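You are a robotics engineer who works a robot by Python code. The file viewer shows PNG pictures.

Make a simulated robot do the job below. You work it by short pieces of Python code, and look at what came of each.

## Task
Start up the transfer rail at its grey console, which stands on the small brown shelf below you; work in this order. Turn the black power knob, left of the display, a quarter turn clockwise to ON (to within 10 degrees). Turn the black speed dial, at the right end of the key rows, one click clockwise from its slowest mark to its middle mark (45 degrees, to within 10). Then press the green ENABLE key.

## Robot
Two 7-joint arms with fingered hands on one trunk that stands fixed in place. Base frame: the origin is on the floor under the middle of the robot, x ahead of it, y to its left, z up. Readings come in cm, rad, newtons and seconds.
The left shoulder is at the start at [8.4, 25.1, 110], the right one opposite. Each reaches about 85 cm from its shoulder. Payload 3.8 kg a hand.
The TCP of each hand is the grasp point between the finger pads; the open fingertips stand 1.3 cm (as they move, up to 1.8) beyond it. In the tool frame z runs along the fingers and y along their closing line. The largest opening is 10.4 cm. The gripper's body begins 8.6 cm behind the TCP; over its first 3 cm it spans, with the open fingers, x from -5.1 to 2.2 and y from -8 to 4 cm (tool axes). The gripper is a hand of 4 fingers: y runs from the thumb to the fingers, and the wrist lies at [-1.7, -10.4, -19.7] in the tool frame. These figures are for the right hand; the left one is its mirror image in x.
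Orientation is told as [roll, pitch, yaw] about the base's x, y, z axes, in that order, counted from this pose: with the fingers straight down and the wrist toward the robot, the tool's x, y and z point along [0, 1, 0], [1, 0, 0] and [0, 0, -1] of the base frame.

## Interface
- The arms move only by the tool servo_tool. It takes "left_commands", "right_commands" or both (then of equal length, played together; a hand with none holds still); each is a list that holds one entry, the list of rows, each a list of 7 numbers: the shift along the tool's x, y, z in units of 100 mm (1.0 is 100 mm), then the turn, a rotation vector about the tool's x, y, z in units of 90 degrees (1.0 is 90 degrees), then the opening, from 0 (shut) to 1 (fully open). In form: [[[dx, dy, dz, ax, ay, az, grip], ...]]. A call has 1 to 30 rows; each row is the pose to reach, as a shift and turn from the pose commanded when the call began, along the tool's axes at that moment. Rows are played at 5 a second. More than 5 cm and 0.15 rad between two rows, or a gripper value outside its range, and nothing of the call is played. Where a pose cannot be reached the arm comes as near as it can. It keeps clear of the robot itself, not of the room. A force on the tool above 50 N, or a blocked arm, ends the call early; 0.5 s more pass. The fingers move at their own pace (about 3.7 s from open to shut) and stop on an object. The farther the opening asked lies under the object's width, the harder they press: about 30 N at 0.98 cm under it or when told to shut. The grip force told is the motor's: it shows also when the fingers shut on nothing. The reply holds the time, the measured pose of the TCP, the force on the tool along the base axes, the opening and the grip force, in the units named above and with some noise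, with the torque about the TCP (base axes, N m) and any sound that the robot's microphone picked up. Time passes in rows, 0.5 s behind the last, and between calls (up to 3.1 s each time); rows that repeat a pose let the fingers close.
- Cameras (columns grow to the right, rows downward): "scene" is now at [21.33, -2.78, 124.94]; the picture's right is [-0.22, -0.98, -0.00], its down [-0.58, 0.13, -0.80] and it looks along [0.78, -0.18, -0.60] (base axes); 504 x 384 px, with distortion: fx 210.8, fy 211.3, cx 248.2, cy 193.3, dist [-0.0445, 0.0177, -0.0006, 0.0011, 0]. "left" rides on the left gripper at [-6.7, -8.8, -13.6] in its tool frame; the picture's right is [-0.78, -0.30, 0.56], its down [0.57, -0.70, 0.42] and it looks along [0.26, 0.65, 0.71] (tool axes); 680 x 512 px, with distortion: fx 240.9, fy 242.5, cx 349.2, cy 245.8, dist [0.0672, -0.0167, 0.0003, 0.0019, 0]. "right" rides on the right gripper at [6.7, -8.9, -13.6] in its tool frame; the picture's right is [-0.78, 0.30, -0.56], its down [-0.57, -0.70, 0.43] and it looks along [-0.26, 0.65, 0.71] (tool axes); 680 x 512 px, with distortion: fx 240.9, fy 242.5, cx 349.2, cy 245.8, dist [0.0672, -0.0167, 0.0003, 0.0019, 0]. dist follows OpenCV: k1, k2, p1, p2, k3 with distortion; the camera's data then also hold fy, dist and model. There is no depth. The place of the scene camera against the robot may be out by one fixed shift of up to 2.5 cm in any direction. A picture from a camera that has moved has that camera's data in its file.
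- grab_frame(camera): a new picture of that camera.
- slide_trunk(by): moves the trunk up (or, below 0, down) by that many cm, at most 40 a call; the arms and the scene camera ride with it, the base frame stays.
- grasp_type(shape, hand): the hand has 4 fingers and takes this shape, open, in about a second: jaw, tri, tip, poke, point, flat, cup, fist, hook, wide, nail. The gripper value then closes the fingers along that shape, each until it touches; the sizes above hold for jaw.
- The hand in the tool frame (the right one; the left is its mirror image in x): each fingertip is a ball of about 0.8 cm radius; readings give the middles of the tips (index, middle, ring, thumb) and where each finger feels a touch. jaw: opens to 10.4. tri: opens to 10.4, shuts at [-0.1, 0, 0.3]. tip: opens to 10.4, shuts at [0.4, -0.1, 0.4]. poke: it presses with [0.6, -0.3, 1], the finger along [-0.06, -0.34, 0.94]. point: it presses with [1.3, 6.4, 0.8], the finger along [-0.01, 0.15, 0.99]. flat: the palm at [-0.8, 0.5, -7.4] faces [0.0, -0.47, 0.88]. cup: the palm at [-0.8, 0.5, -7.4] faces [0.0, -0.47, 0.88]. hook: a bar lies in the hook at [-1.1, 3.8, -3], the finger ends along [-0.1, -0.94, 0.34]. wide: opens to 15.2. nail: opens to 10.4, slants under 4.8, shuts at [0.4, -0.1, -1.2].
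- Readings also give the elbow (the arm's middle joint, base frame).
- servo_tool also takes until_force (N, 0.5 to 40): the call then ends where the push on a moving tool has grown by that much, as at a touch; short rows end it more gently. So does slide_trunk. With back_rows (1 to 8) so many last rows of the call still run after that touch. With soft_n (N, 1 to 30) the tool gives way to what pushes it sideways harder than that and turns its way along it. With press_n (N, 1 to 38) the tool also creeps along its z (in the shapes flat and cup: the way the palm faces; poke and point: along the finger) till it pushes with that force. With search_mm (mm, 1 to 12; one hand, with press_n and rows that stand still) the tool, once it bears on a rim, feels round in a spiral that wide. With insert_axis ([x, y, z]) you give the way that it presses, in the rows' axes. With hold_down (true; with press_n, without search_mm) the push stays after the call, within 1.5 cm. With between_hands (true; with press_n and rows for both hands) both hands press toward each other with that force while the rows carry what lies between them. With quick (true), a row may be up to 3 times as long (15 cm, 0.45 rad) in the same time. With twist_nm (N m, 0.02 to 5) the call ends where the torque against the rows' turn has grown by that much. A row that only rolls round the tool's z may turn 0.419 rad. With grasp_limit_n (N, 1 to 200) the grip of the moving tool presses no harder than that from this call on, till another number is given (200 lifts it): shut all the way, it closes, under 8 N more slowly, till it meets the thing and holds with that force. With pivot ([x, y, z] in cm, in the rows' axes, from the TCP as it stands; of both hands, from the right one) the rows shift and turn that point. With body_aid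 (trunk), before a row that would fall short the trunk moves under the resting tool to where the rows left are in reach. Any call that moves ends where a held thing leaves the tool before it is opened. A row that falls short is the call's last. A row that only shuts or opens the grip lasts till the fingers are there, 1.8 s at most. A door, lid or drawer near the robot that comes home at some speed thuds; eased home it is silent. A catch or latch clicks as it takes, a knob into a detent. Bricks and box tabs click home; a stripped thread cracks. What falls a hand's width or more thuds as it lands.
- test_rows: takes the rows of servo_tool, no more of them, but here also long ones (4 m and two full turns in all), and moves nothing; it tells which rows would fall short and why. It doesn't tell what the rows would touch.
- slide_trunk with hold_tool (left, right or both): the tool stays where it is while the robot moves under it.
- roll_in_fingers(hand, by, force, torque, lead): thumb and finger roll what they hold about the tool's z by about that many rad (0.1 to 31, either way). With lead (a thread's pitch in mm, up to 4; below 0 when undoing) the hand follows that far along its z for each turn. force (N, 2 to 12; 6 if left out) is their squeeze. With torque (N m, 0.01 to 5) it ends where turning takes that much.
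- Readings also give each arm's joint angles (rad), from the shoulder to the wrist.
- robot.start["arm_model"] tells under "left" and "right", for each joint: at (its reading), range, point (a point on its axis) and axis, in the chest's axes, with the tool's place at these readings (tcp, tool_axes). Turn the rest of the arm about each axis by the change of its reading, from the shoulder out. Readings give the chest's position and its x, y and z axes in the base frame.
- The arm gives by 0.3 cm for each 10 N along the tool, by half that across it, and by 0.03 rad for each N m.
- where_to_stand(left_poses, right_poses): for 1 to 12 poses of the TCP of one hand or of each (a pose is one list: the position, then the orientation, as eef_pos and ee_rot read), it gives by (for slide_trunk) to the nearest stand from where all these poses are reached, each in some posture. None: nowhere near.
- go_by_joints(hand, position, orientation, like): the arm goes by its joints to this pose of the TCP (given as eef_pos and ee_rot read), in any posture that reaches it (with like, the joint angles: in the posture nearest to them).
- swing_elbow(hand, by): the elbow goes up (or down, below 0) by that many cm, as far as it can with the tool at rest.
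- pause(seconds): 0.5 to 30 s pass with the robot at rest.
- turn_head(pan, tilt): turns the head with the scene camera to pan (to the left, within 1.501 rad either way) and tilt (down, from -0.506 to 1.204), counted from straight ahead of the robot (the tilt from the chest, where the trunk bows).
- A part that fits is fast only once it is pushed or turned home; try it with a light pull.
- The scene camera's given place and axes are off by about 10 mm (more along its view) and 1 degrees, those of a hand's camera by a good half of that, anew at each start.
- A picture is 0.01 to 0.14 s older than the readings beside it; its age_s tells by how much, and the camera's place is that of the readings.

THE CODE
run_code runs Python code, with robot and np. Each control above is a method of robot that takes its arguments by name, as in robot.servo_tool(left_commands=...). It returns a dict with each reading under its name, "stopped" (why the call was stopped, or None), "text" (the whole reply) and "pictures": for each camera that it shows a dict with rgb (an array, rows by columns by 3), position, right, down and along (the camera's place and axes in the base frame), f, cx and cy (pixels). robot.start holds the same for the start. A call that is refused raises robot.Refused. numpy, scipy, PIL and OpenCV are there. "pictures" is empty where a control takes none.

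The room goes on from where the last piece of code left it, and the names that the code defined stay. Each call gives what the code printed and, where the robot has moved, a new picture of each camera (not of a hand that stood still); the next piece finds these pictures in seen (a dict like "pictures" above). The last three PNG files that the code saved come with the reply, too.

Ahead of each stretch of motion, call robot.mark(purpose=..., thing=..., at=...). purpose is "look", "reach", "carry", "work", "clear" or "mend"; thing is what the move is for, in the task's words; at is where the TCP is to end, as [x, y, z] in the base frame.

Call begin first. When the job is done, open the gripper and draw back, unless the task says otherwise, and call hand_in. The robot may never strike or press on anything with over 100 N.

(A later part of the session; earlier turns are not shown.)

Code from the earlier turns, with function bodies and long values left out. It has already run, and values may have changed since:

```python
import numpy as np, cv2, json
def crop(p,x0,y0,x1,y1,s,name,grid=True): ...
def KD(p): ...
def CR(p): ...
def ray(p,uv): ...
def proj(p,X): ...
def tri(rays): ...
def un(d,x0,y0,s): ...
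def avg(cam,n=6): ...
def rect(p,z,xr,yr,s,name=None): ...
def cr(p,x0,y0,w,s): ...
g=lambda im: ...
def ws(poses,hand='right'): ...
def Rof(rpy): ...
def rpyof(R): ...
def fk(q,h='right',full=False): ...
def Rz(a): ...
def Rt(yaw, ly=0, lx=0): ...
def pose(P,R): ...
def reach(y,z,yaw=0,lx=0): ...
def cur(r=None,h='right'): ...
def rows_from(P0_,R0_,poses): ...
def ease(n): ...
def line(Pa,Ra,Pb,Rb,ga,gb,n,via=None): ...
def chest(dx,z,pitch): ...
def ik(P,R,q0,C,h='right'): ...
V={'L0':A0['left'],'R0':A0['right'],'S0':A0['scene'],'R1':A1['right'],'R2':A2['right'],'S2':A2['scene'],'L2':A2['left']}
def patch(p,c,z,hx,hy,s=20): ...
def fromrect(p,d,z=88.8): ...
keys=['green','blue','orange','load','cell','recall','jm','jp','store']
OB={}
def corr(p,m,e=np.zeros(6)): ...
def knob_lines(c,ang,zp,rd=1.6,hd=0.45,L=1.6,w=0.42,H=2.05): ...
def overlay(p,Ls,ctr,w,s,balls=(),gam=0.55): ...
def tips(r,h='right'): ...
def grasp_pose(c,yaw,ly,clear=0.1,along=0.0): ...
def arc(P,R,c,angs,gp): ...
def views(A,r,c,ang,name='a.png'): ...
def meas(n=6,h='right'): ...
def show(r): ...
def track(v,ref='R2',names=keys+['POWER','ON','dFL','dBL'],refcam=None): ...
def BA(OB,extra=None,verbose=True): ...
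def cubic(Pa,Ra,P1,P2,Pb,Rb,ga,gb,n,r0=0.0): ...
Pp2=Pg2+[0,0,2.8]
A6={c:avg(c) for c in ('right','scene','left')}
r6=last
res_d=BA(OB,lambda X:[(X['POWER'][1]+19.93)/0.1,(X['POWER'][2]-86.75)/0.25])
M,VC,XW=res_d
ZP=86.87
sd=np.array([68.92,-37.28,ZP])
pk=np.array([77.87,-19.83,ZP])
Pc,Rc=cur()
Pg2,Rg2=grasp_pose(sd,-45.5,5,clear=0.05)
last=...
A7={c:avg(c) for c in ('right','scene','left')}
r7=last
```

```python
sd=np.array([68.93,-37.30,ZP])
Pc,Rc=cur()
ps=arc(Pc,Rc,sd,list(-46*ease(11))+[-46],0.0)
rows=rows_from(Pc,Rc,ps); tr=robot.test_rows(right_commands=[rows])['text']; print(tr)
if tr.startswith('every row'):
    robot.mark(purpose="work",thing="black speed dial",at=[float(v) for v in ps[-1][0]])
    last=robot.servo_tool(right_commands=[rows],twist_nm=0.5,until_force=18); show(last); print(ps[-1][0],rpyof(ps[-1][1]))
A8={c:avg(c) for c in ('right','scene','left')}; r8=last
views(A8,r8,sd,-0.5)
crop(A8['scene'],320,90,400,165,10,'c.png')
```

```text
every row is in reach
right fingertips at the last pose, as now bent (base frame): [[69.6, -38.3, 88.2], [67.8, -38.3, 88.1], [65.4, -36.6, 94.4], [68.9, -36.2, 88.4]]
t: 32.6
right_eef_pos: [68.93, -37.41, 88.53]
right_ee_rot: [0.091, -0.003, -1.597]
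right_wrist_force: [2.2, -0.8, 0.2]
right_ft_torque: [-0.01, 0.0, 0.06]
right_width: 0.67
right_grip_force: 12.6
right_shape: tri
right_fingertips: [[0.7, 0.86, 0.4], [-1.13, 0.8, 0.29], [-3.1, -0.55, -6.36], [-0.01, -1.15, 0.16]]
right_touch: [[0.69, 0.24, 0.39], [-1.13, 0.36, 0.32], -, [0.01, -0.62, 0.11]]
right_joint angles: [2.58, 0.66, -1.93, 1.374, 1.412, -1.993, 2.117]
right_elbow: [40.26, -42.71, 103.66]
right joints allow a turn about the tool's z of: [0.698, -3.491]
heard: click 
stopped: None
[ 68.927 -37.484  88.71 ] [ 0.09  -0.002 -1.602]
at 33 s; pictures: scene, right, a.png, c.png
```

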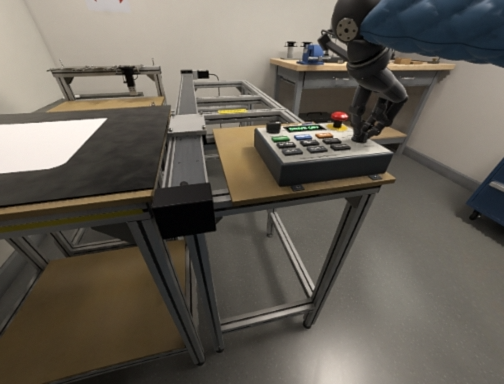

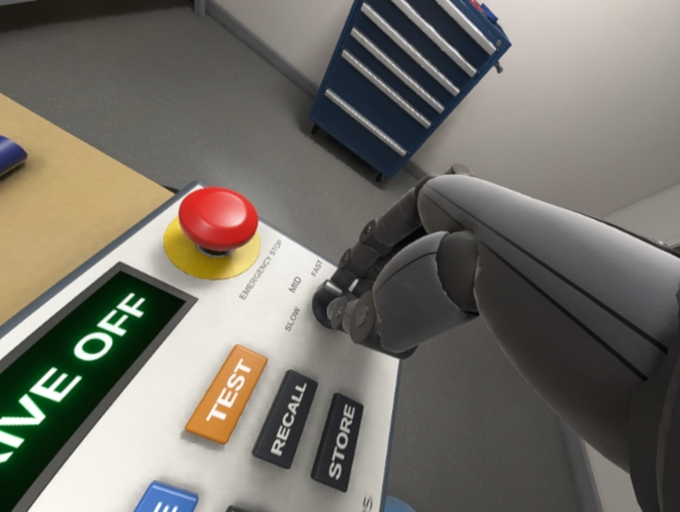

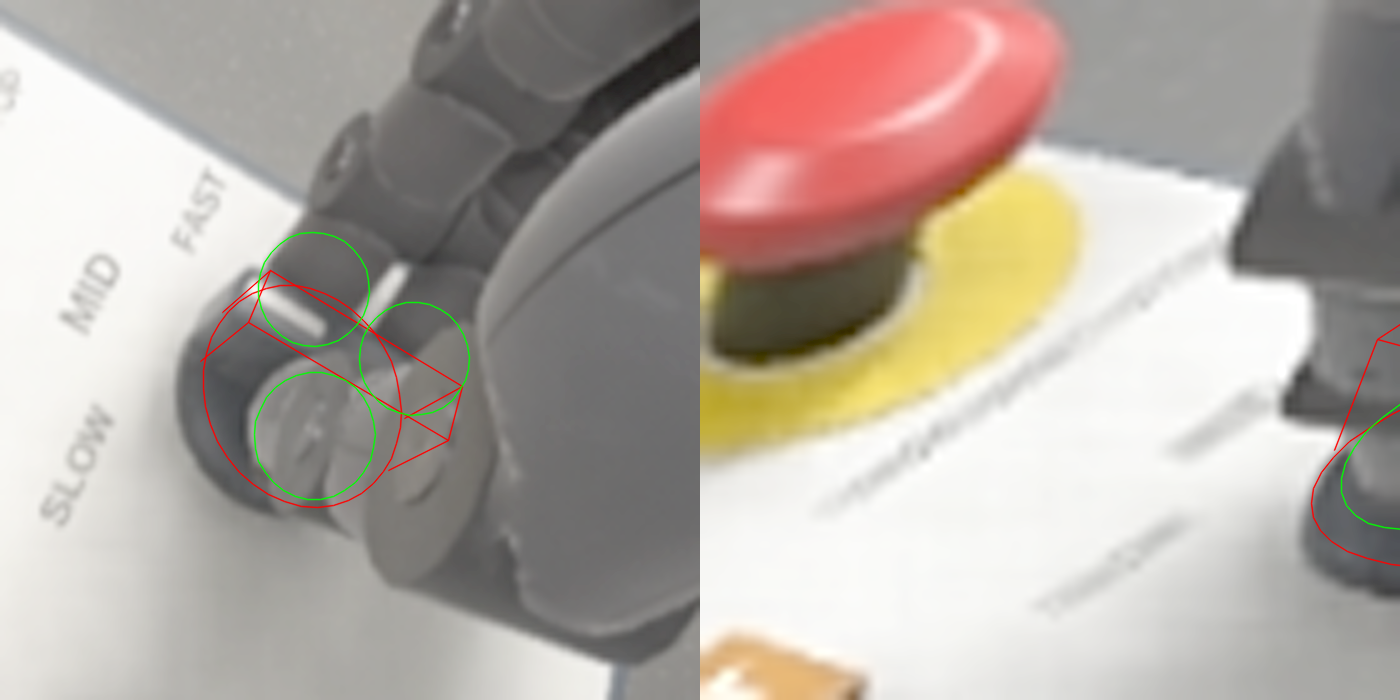

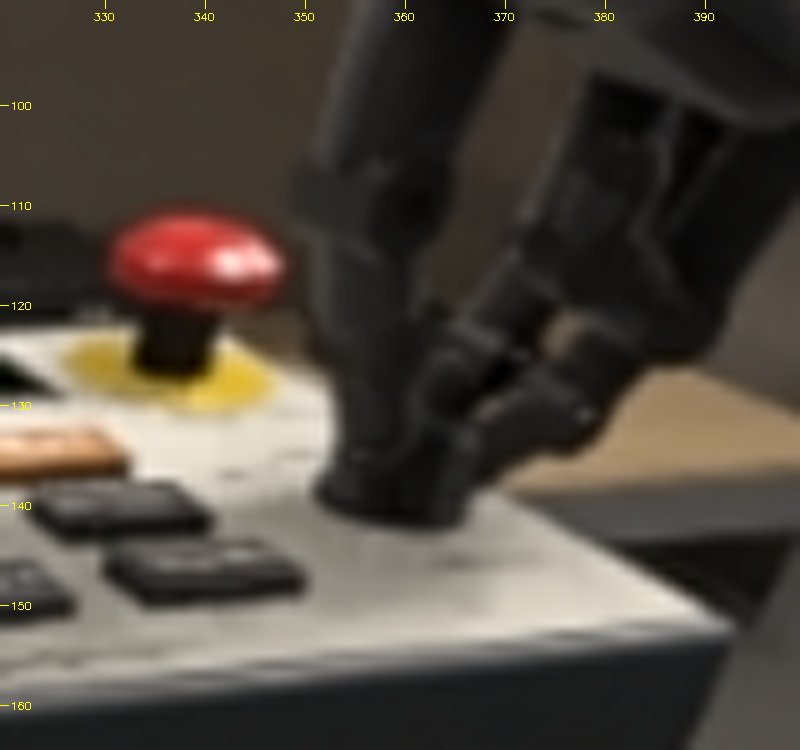

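```python
EN=XW['green'].copy()
Rk=Rt(-25,0,-8); tipk=np.array([0.6,-0.3,1.0])
print('finger dir',Rk@np.array([-0.06,-0.34,0.94]))
Pk=EN-Rk@tipk; Ph=Pk+[0,0,5.5]
Pc,Rc=cur()
ps=cubic(Pc,Rc,Pc+[0,0,9],Ph+[-1,-6,1.5],Ph,Rk,.28,.28,14,r0=0.1)
tr=robot.test_rows(right_commands=[rows_from(Pc,Rc,ps+[(Pk+[0,0,2],Rk,.28),(Pk-[0,0,1],Rk,.28)])])['text']; print(tr)
if tr.startswith('every row'):
    robot.mark(purpose="clear",thing="black speed dial",at=[float(v) for v in Pc])
    last=robot.servo_tool(right_commands=[[[0,0,0,0,0,0,0.28]]]); show(last)
    if last['right_width']>2 and not last['stopped']:
        Pc,Rc=cur()
        ps=cubic(Pc,Rc,Pc+[0,0,9],Ph+[-1,-6,1.5],Ph,Rk,.28,.28,14,r0=0.1)
        robot.mark(purpose="reach",thing="green ENABLE key",at=[float(v) for v in Pk])
        last=robot.servo_tool(right_commands=[rows_from(Pc,Rc,ps)]); show(last); print(Ph,rpyof(Rk))
        if not last['stopped']:
            last=robot.grasp_type(shape='poke',hand='right'); show(last)
A9={c:avg(c) for c in ('right','scene','left')}; r9=last
views(A9,r9,sd,-0.5)
views(A9,r9,pk,-90.5,'b.png')
crop(A9['scene'],250,70,400,165,7,'c.png')
```

```text
finger dir [-0.212  0.033 -0.978]
every row is in reach
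right fingertips at the last pose, as now bent (base frame): [[73.4, -20.1, 87.1], [72.7, -21.7, 87.2], [69.9, -22.5, 93.7], [71.3, -19.9, 87.1]]
t: 34.0
right_eef_pos: [68.86, -37.65, 88.61]
right_ee_rot: [0.088, -0.002, -1.598]
right_wrist_force: [0.7, 0.3, 0.3]
right_mean force: [0.95, -0.1, -0.15]
right_ft_torque: [0.02, -0.02, 0.02]
right_width: 2.95
right_grip_force: 0.0
right_shape: tri
right_fingertips: [[0.92, 2.17, 0.38], [-1.18, 2.18, 0.36], [-3.05, -0.67, -5.48], [0.0, -2.34, 0.2]]
right_joint angles: [2.578, 0.66, -1.929, 1.374, 1.41, -1.995, 2.115]
right_elbow: [40.02, -42.65, 103.81]
right joints allow a turn about the tool's z of: [0.698, -3.491] 
stopped: None
t: 37.3
right_eef_pos: [72.38, -20.14, 93.85]
right_ee_rot: [-0.008, -0.142, -0.439]
right_wrist_force: [-0.1, -0.7, -0.3]
right_ft_torque: [-0.02, 0.01, -0.02]
right_width: 2.97
right_grip_force: 0.0
right_shape: tri
right_fingertips: [[0.92, 2.17, 0.38], [-1.18, 2.18, 0.36], [-3.05, -0.67, -5.48], [0.0, -2.34, 0.2]]
right_joint angles: [2.642, 0.525, -1.808, 1.532, 1.346, -1.557, 1.365]
right_elbow: [40.56, -39.23, 106.89]
right joints allow a turn about the tool's z of: [1.396, -2.094] 
stopped: None
[ 72.405 -20.33   93.921] [ 0.    -0.14  -0.436]
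t: 38.9
right_eef_pos: [72.27, -20.29, 93.93]
right_ee_rot: [-0.004, -0.143, -0.441]
right_wrist_force: [-0.4, -0.3, -0.2]
right_ft_torque: [-0.05, 0.01, 0.0]
right_width: 0.02
right_grip_force: 0.1
right_shape: poke
right_fingertips: [[0.67, 0.37, 0.42], [-1.13, -0.32, -4.46], [-3.01, -0.61, -5.16], [1.41, -0.1, -3.43]]
right_joint angles: [2.642, 0.527, -1.808, 1.531, 1.346, -1.557, 1.365]
right_elbow: [40.56, -39.23, 106.89] 
stopped: None
at 39 s; pictures: scene, right, a.png, b.png, c.png
```

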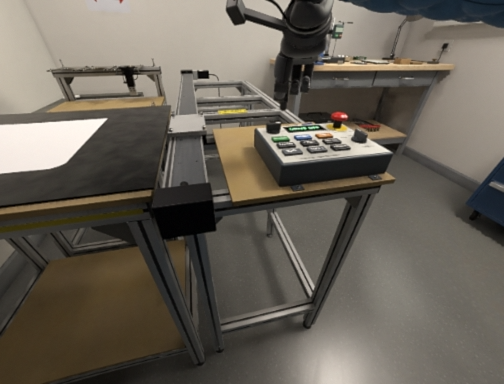

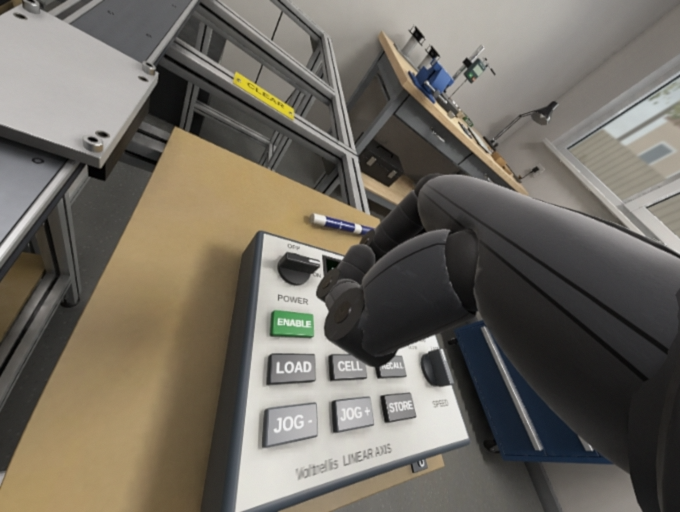

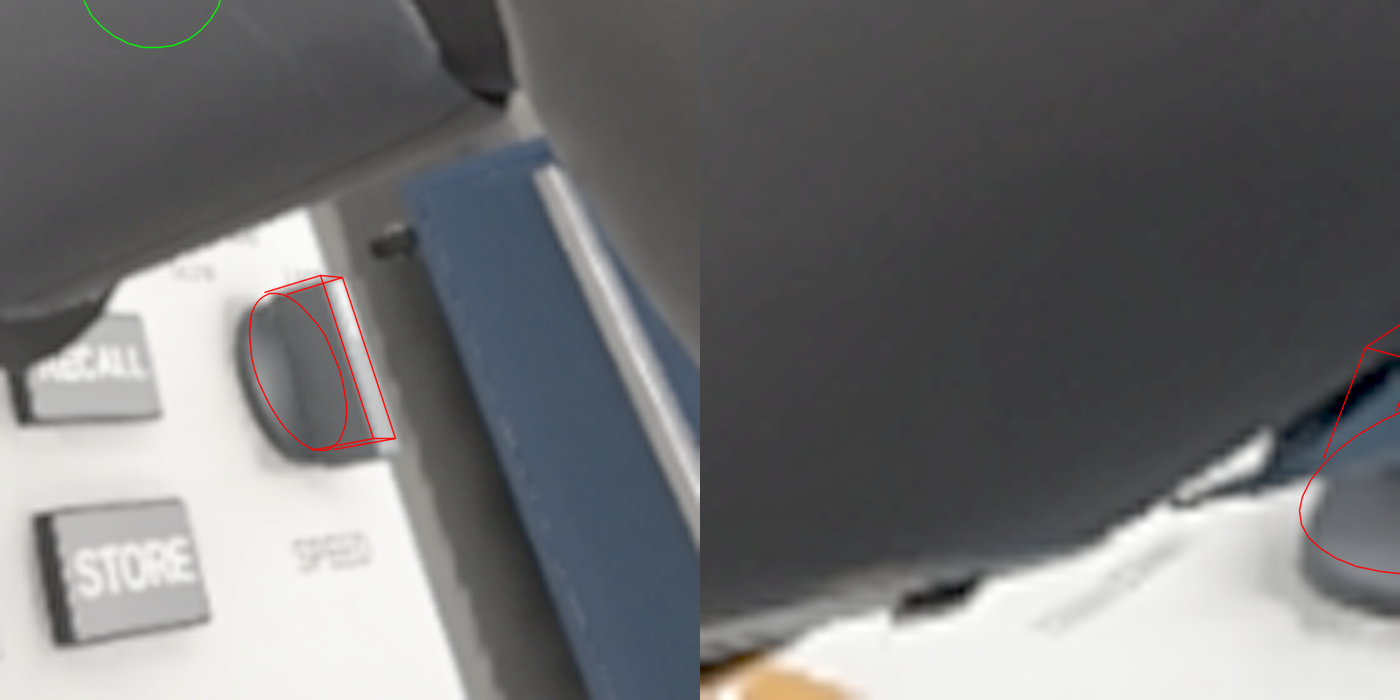

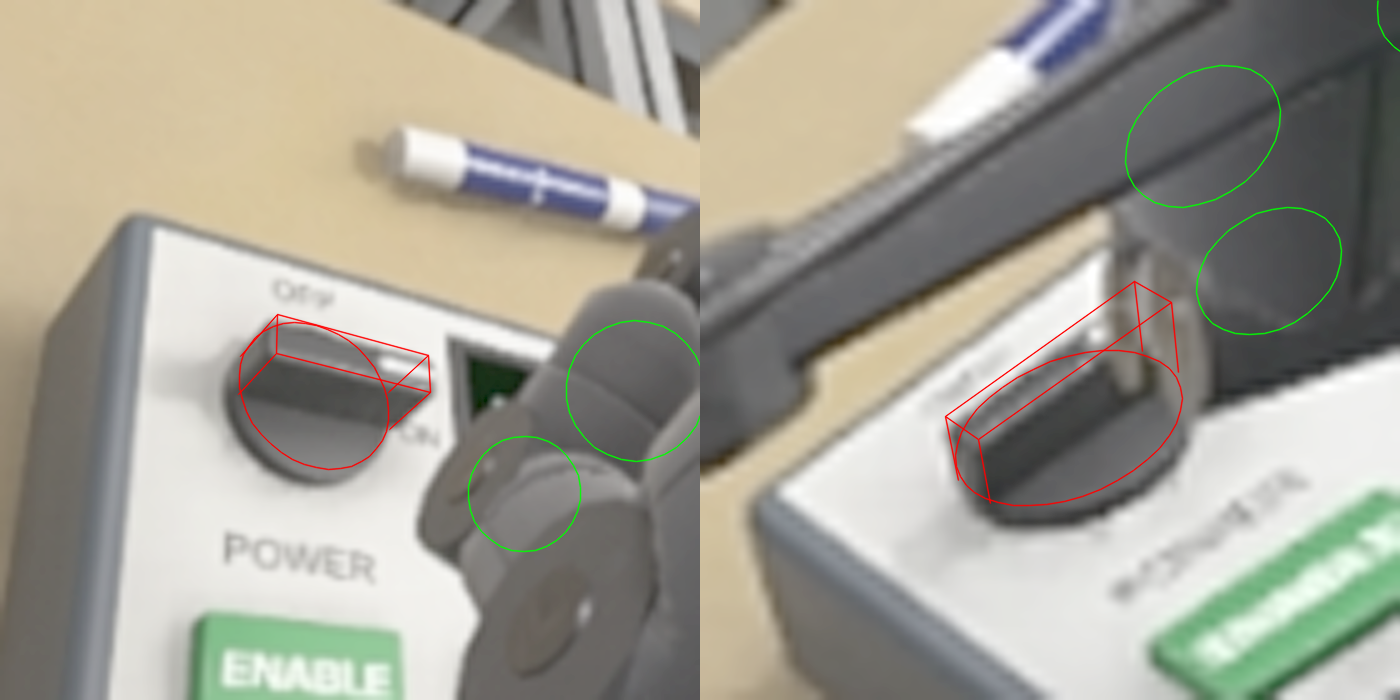

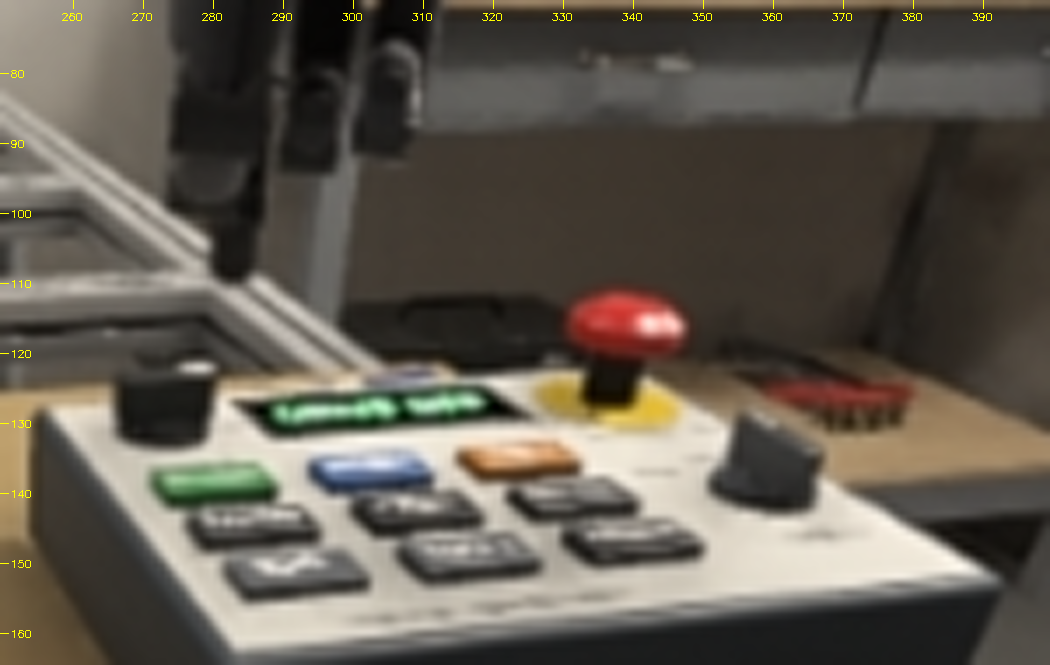

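```python
V['R9']=A9['right']; _=track('R9',names=['green','load','jm','POWER'])
Pc,Rc=cur()
ball=np.array(last['right_fingertips'][0]); off=0.6*(Rk@ball-[0,0,0.7])+0.4*(Rk@tipk)
Pk=EN+[-0.08,0,0]-off; print(Pk)
hs=[4.8,4.1,3.4,2.7,2.0,1.4,0.9,0.6,0.35,0.15,0.0,-0.15,-0.3,-0.45,-0.6,-0.75,-0.9]
ps=[]
for i,h in enumerate(hs+[-0.1,1.0,2.2]):
    w=min(1,(i+1)/4); P=Pk+[0,0,h]; P[:2]=(1-w)*Pc[:2]+w*P[:2]; ps.append((P,Rc,1.0))
robot.mark(purpose="work",thing="green ENABLE key",at=[float(v) for v in Pk])
last=robot.servo_tool(right_commands=[rows_from(Pc,Rc,ps)],until_force=6,back_rows=3); show(last)
A10={c:avg(c) for c in ('right','scene','left')}; r10=last
crop(A10['scene'],250,70,400,165,7,'c.png')
crop(A10['right'],240,200,480,440,4,'a.png',grid=False)
```

```text
R9 green 0.97 [-0.175 -0.025] | R9 load 0.94 [-0.2   -0.025] | R9 jm 0.89 [-0.2   -0.025] | R9 POWER 0.95 [-0.175  0.025] | 
[ 71.99 -20.22  88.44]
t: 44.4
right_eef_pos: [72.11, -20.05, 90.46]
right_ee_rot: [-0.004, -0.143, -0.441]
right_wrist_force: [0.2, 0.3, -0.4]
right_ft_torque: [0.05, -0.01, -0.02]
right_width: 0.02
right_grip_force: 0.2
right_shape: poke
right_fingertips: [[0.71, -0.01, 0.3], [-1.13, -0.2, -4.59], [-2.98, -0.69, -5.48], [0.69, -0.41, -4.03]]
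right_joint angles: [2.609, 0.548, -1.843, 1.611, 1.311, -1.524, 1.442]
right_elbow: [40.92, -39.46, 105.74]
right joints allow a turn about the tool's z of: [1.396, -2.269]
heard: click 
stopped: None
at 44 s; pictures: scene, right, c.png, a.png
```

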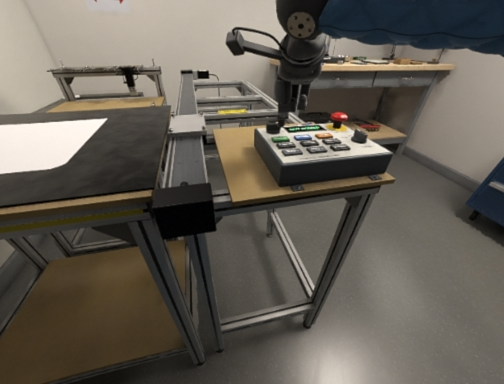

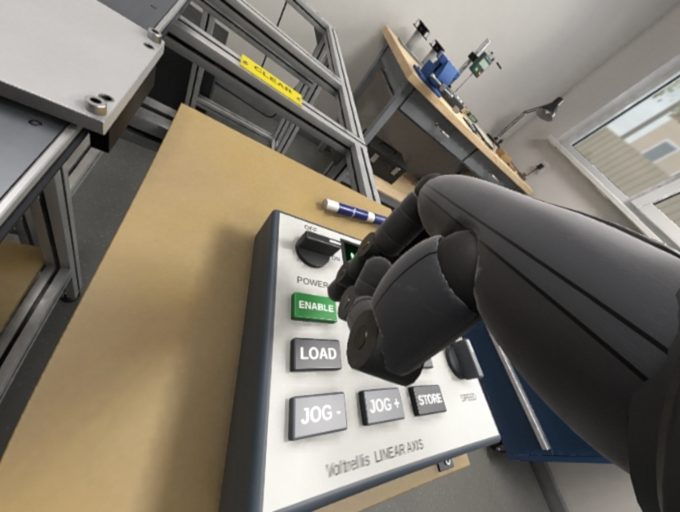

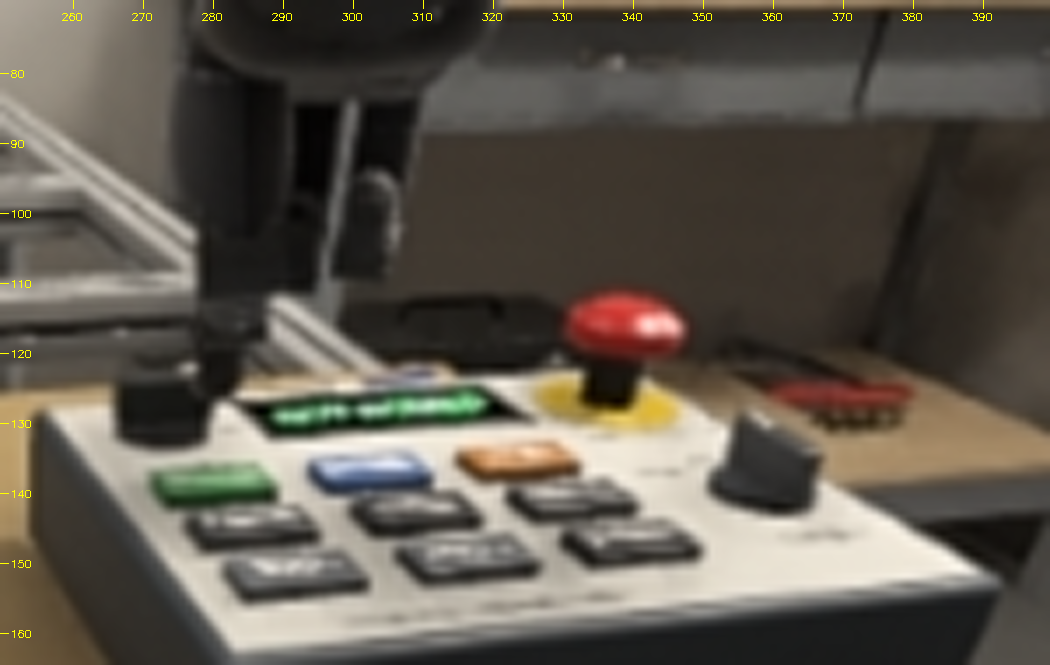

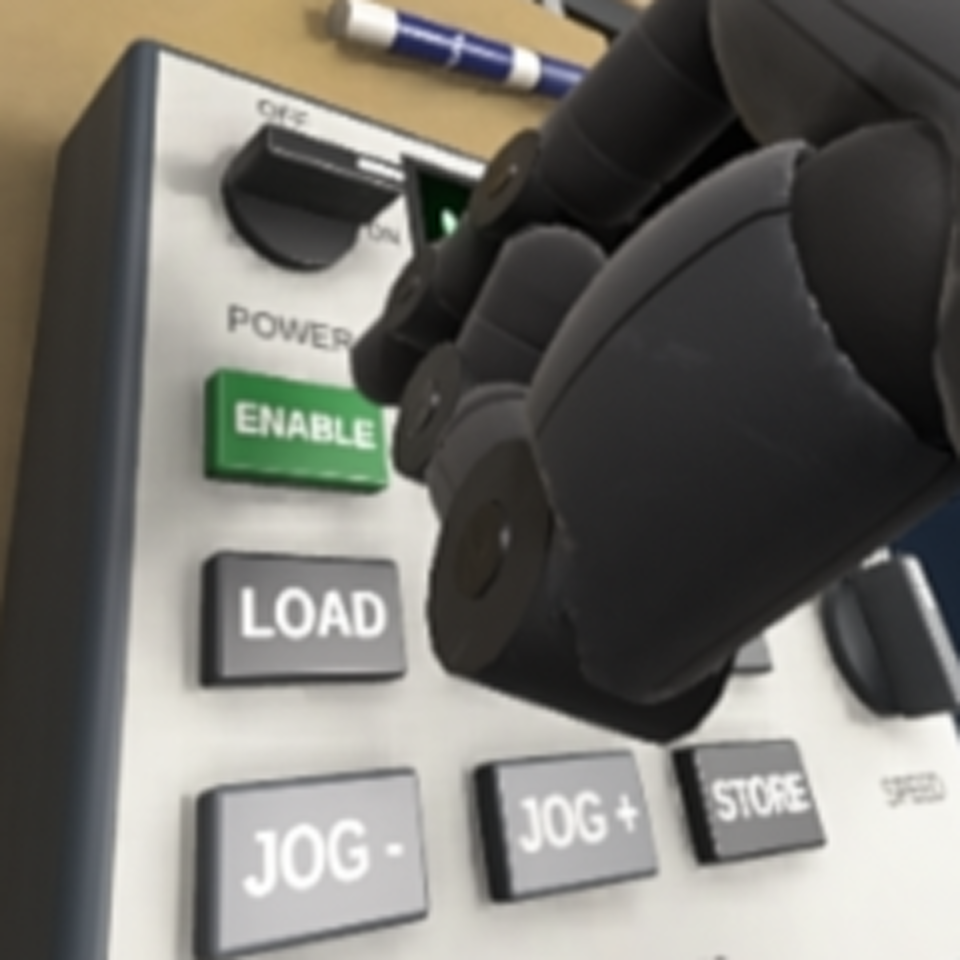

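```python
Pc,Rc=cur()
Pe=np.array([59.0,-28.0,105.0]); Re=Rt(0,0,0)
ps=line(Pc,Rc,Pe,Re,1,1,10,via=Pc+[-1,0,11])
rows=rows_from(Pc,Rc,ps); tr=robot.test_rows(right_commands=[rows])['text']; print(tr)
if tr.startswith('every row'):
    robot.mark(purpose="clear",thing="grey console",at=[float(v) for v in Pe])
    last=robot.servo_tool(right_commands=[rows]); show(last)
    last=robot.grasp_type(shape='jaw',hand='right'); show(last)
A11={c:avg(c) for c in ('right','scene','left')}; r11=last
rect(corr(A11['right'],M['R']),ZP+2.05,(60,83),(-43,-14),38,'a.png')
rect(corr(A11['left'],M['L']),ZP+2.05,(60,83),(-43,-14),38,'b.png')
```

```text
every row is in reach
right fingertips at the last pose, as now bent (base frame): [[59.1, -27.4, 104.8], [58.8, -29.2, 109.7], [58.4, -31.1, 110.5], [58.7, -27.4, 109.1]]
t: 47.3
right_eef_pos: [59.13, -28.12, 105.08]
right_ee_rot: [0.0, 0.005, 0.005]
right_wrist_force: [-0.5, 0.6, -0.6]
right_ft_torque: [-0.02, -0.04, 0.02]
right_width: 0.02
right_grip_force: 0.0
right_shape: poke
right_fingertips: [[0.71, -0.01, 0.3], [-1.13, -0.2, -4.59], [-2.98, -0.69, -5.48], [0.69, -0.41, -4.03]]
right_joint angles: [2.793, 0.859, -1.503, 1.595, 1.682, -1.758, 0.747]
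right_elbow: [32.86, -47.34, 106.18]
right joints allow a turn about the tool's z of: [0.873, -1.745] 
stopped: None
t: 48.2
right_eef_pos: [59.14, -28.11, 105.07]
right_ee_rot: [0.0, 0.005, 0.005]
right_wrist_force: [0.2, 0.8, 0.5]
right_ft_torque: [-0.01, 0.01, -0.01]
right_width: 9.42
right_grip_force: 0.1
right_shape: jaw
right_fingertips: [[1.18, 5.67, 0.26], [-1.07, 5.62, 0.4], [-3.46, 5.42, 0.18], [0.02, -5.78, 0.16]]
right_joint angles: [2.793, 0.859, -1.503, 1.595, 1.682, -1.756, 0.747]
right_elbow: [32.86, -47.34, 106.18] 
stopped: None
at 48 s; pictures: scene, right, a.png, b.png
```

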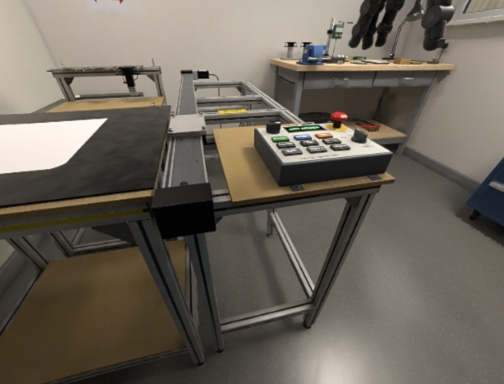

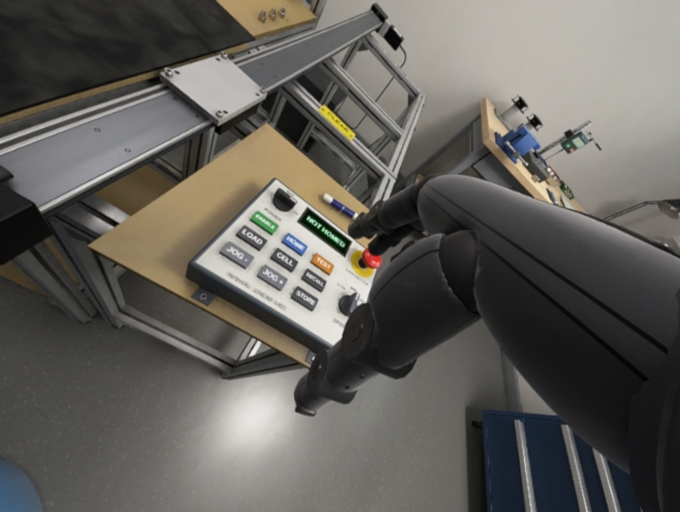

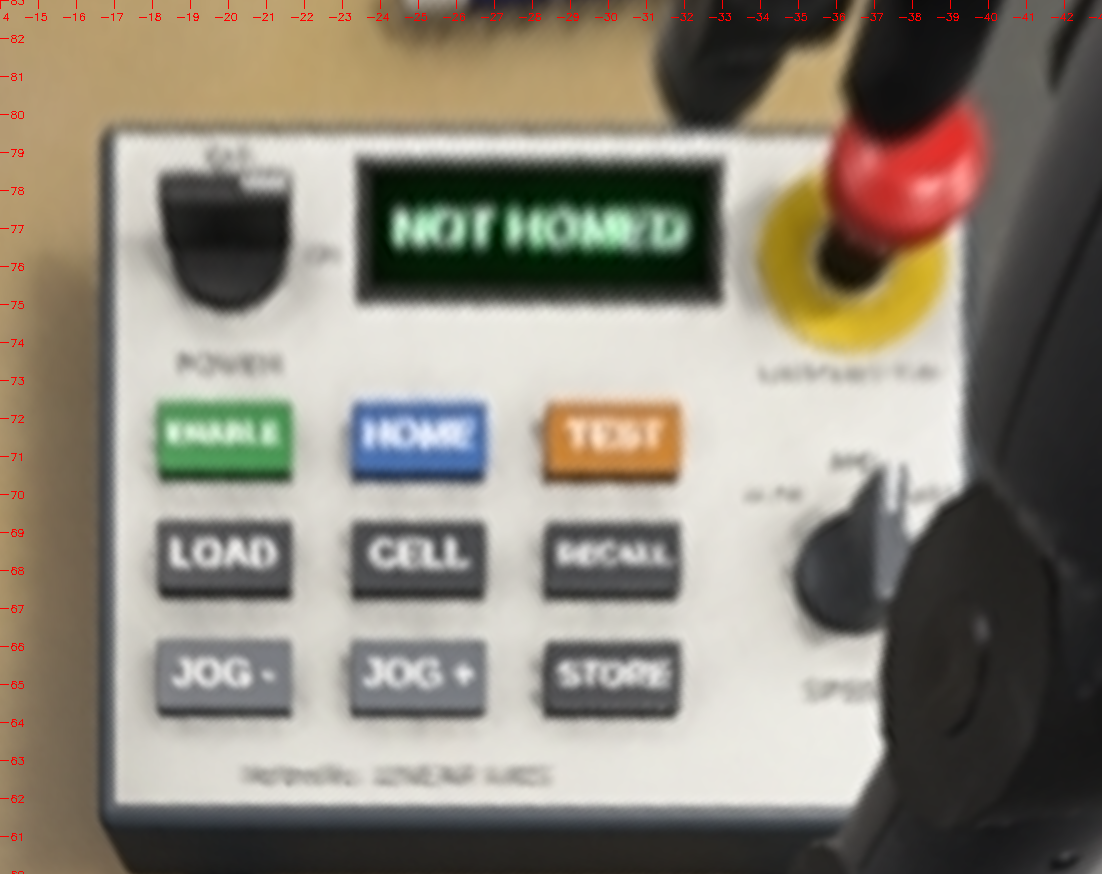

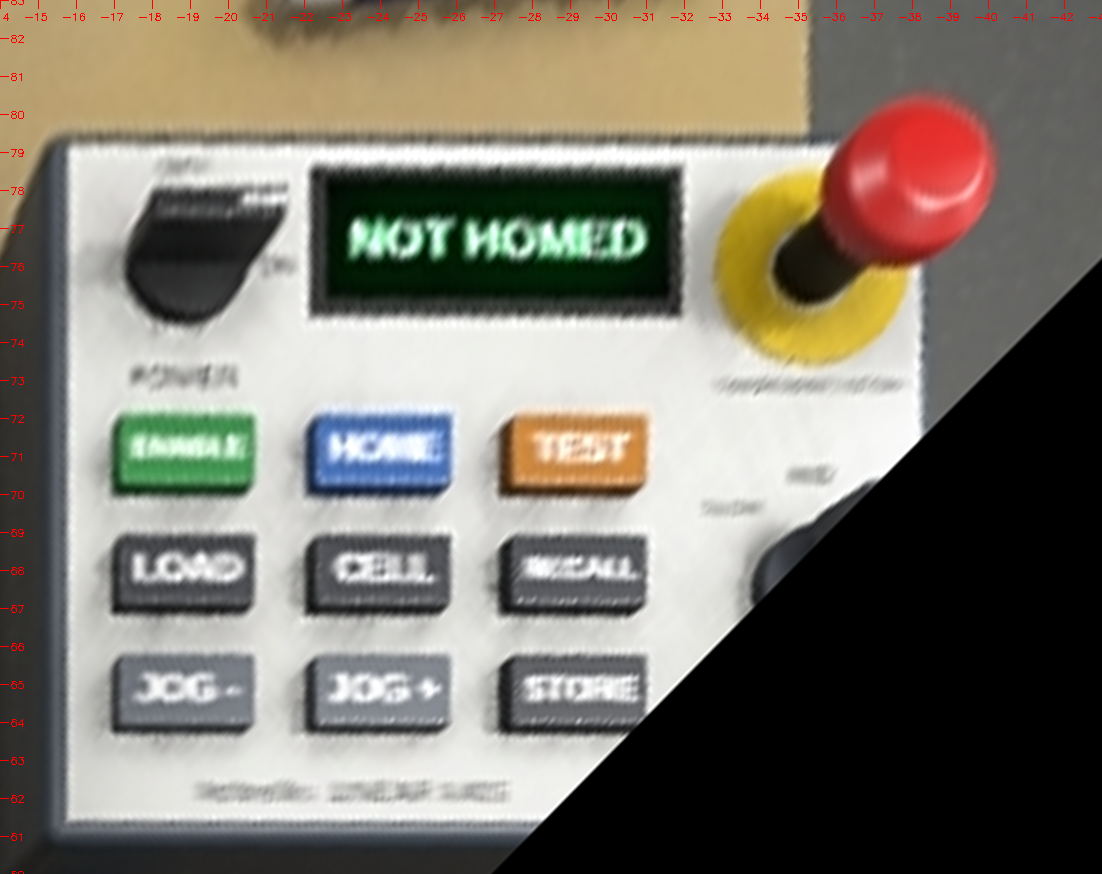

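Request:
hand_in()

```text
Handed in.
```

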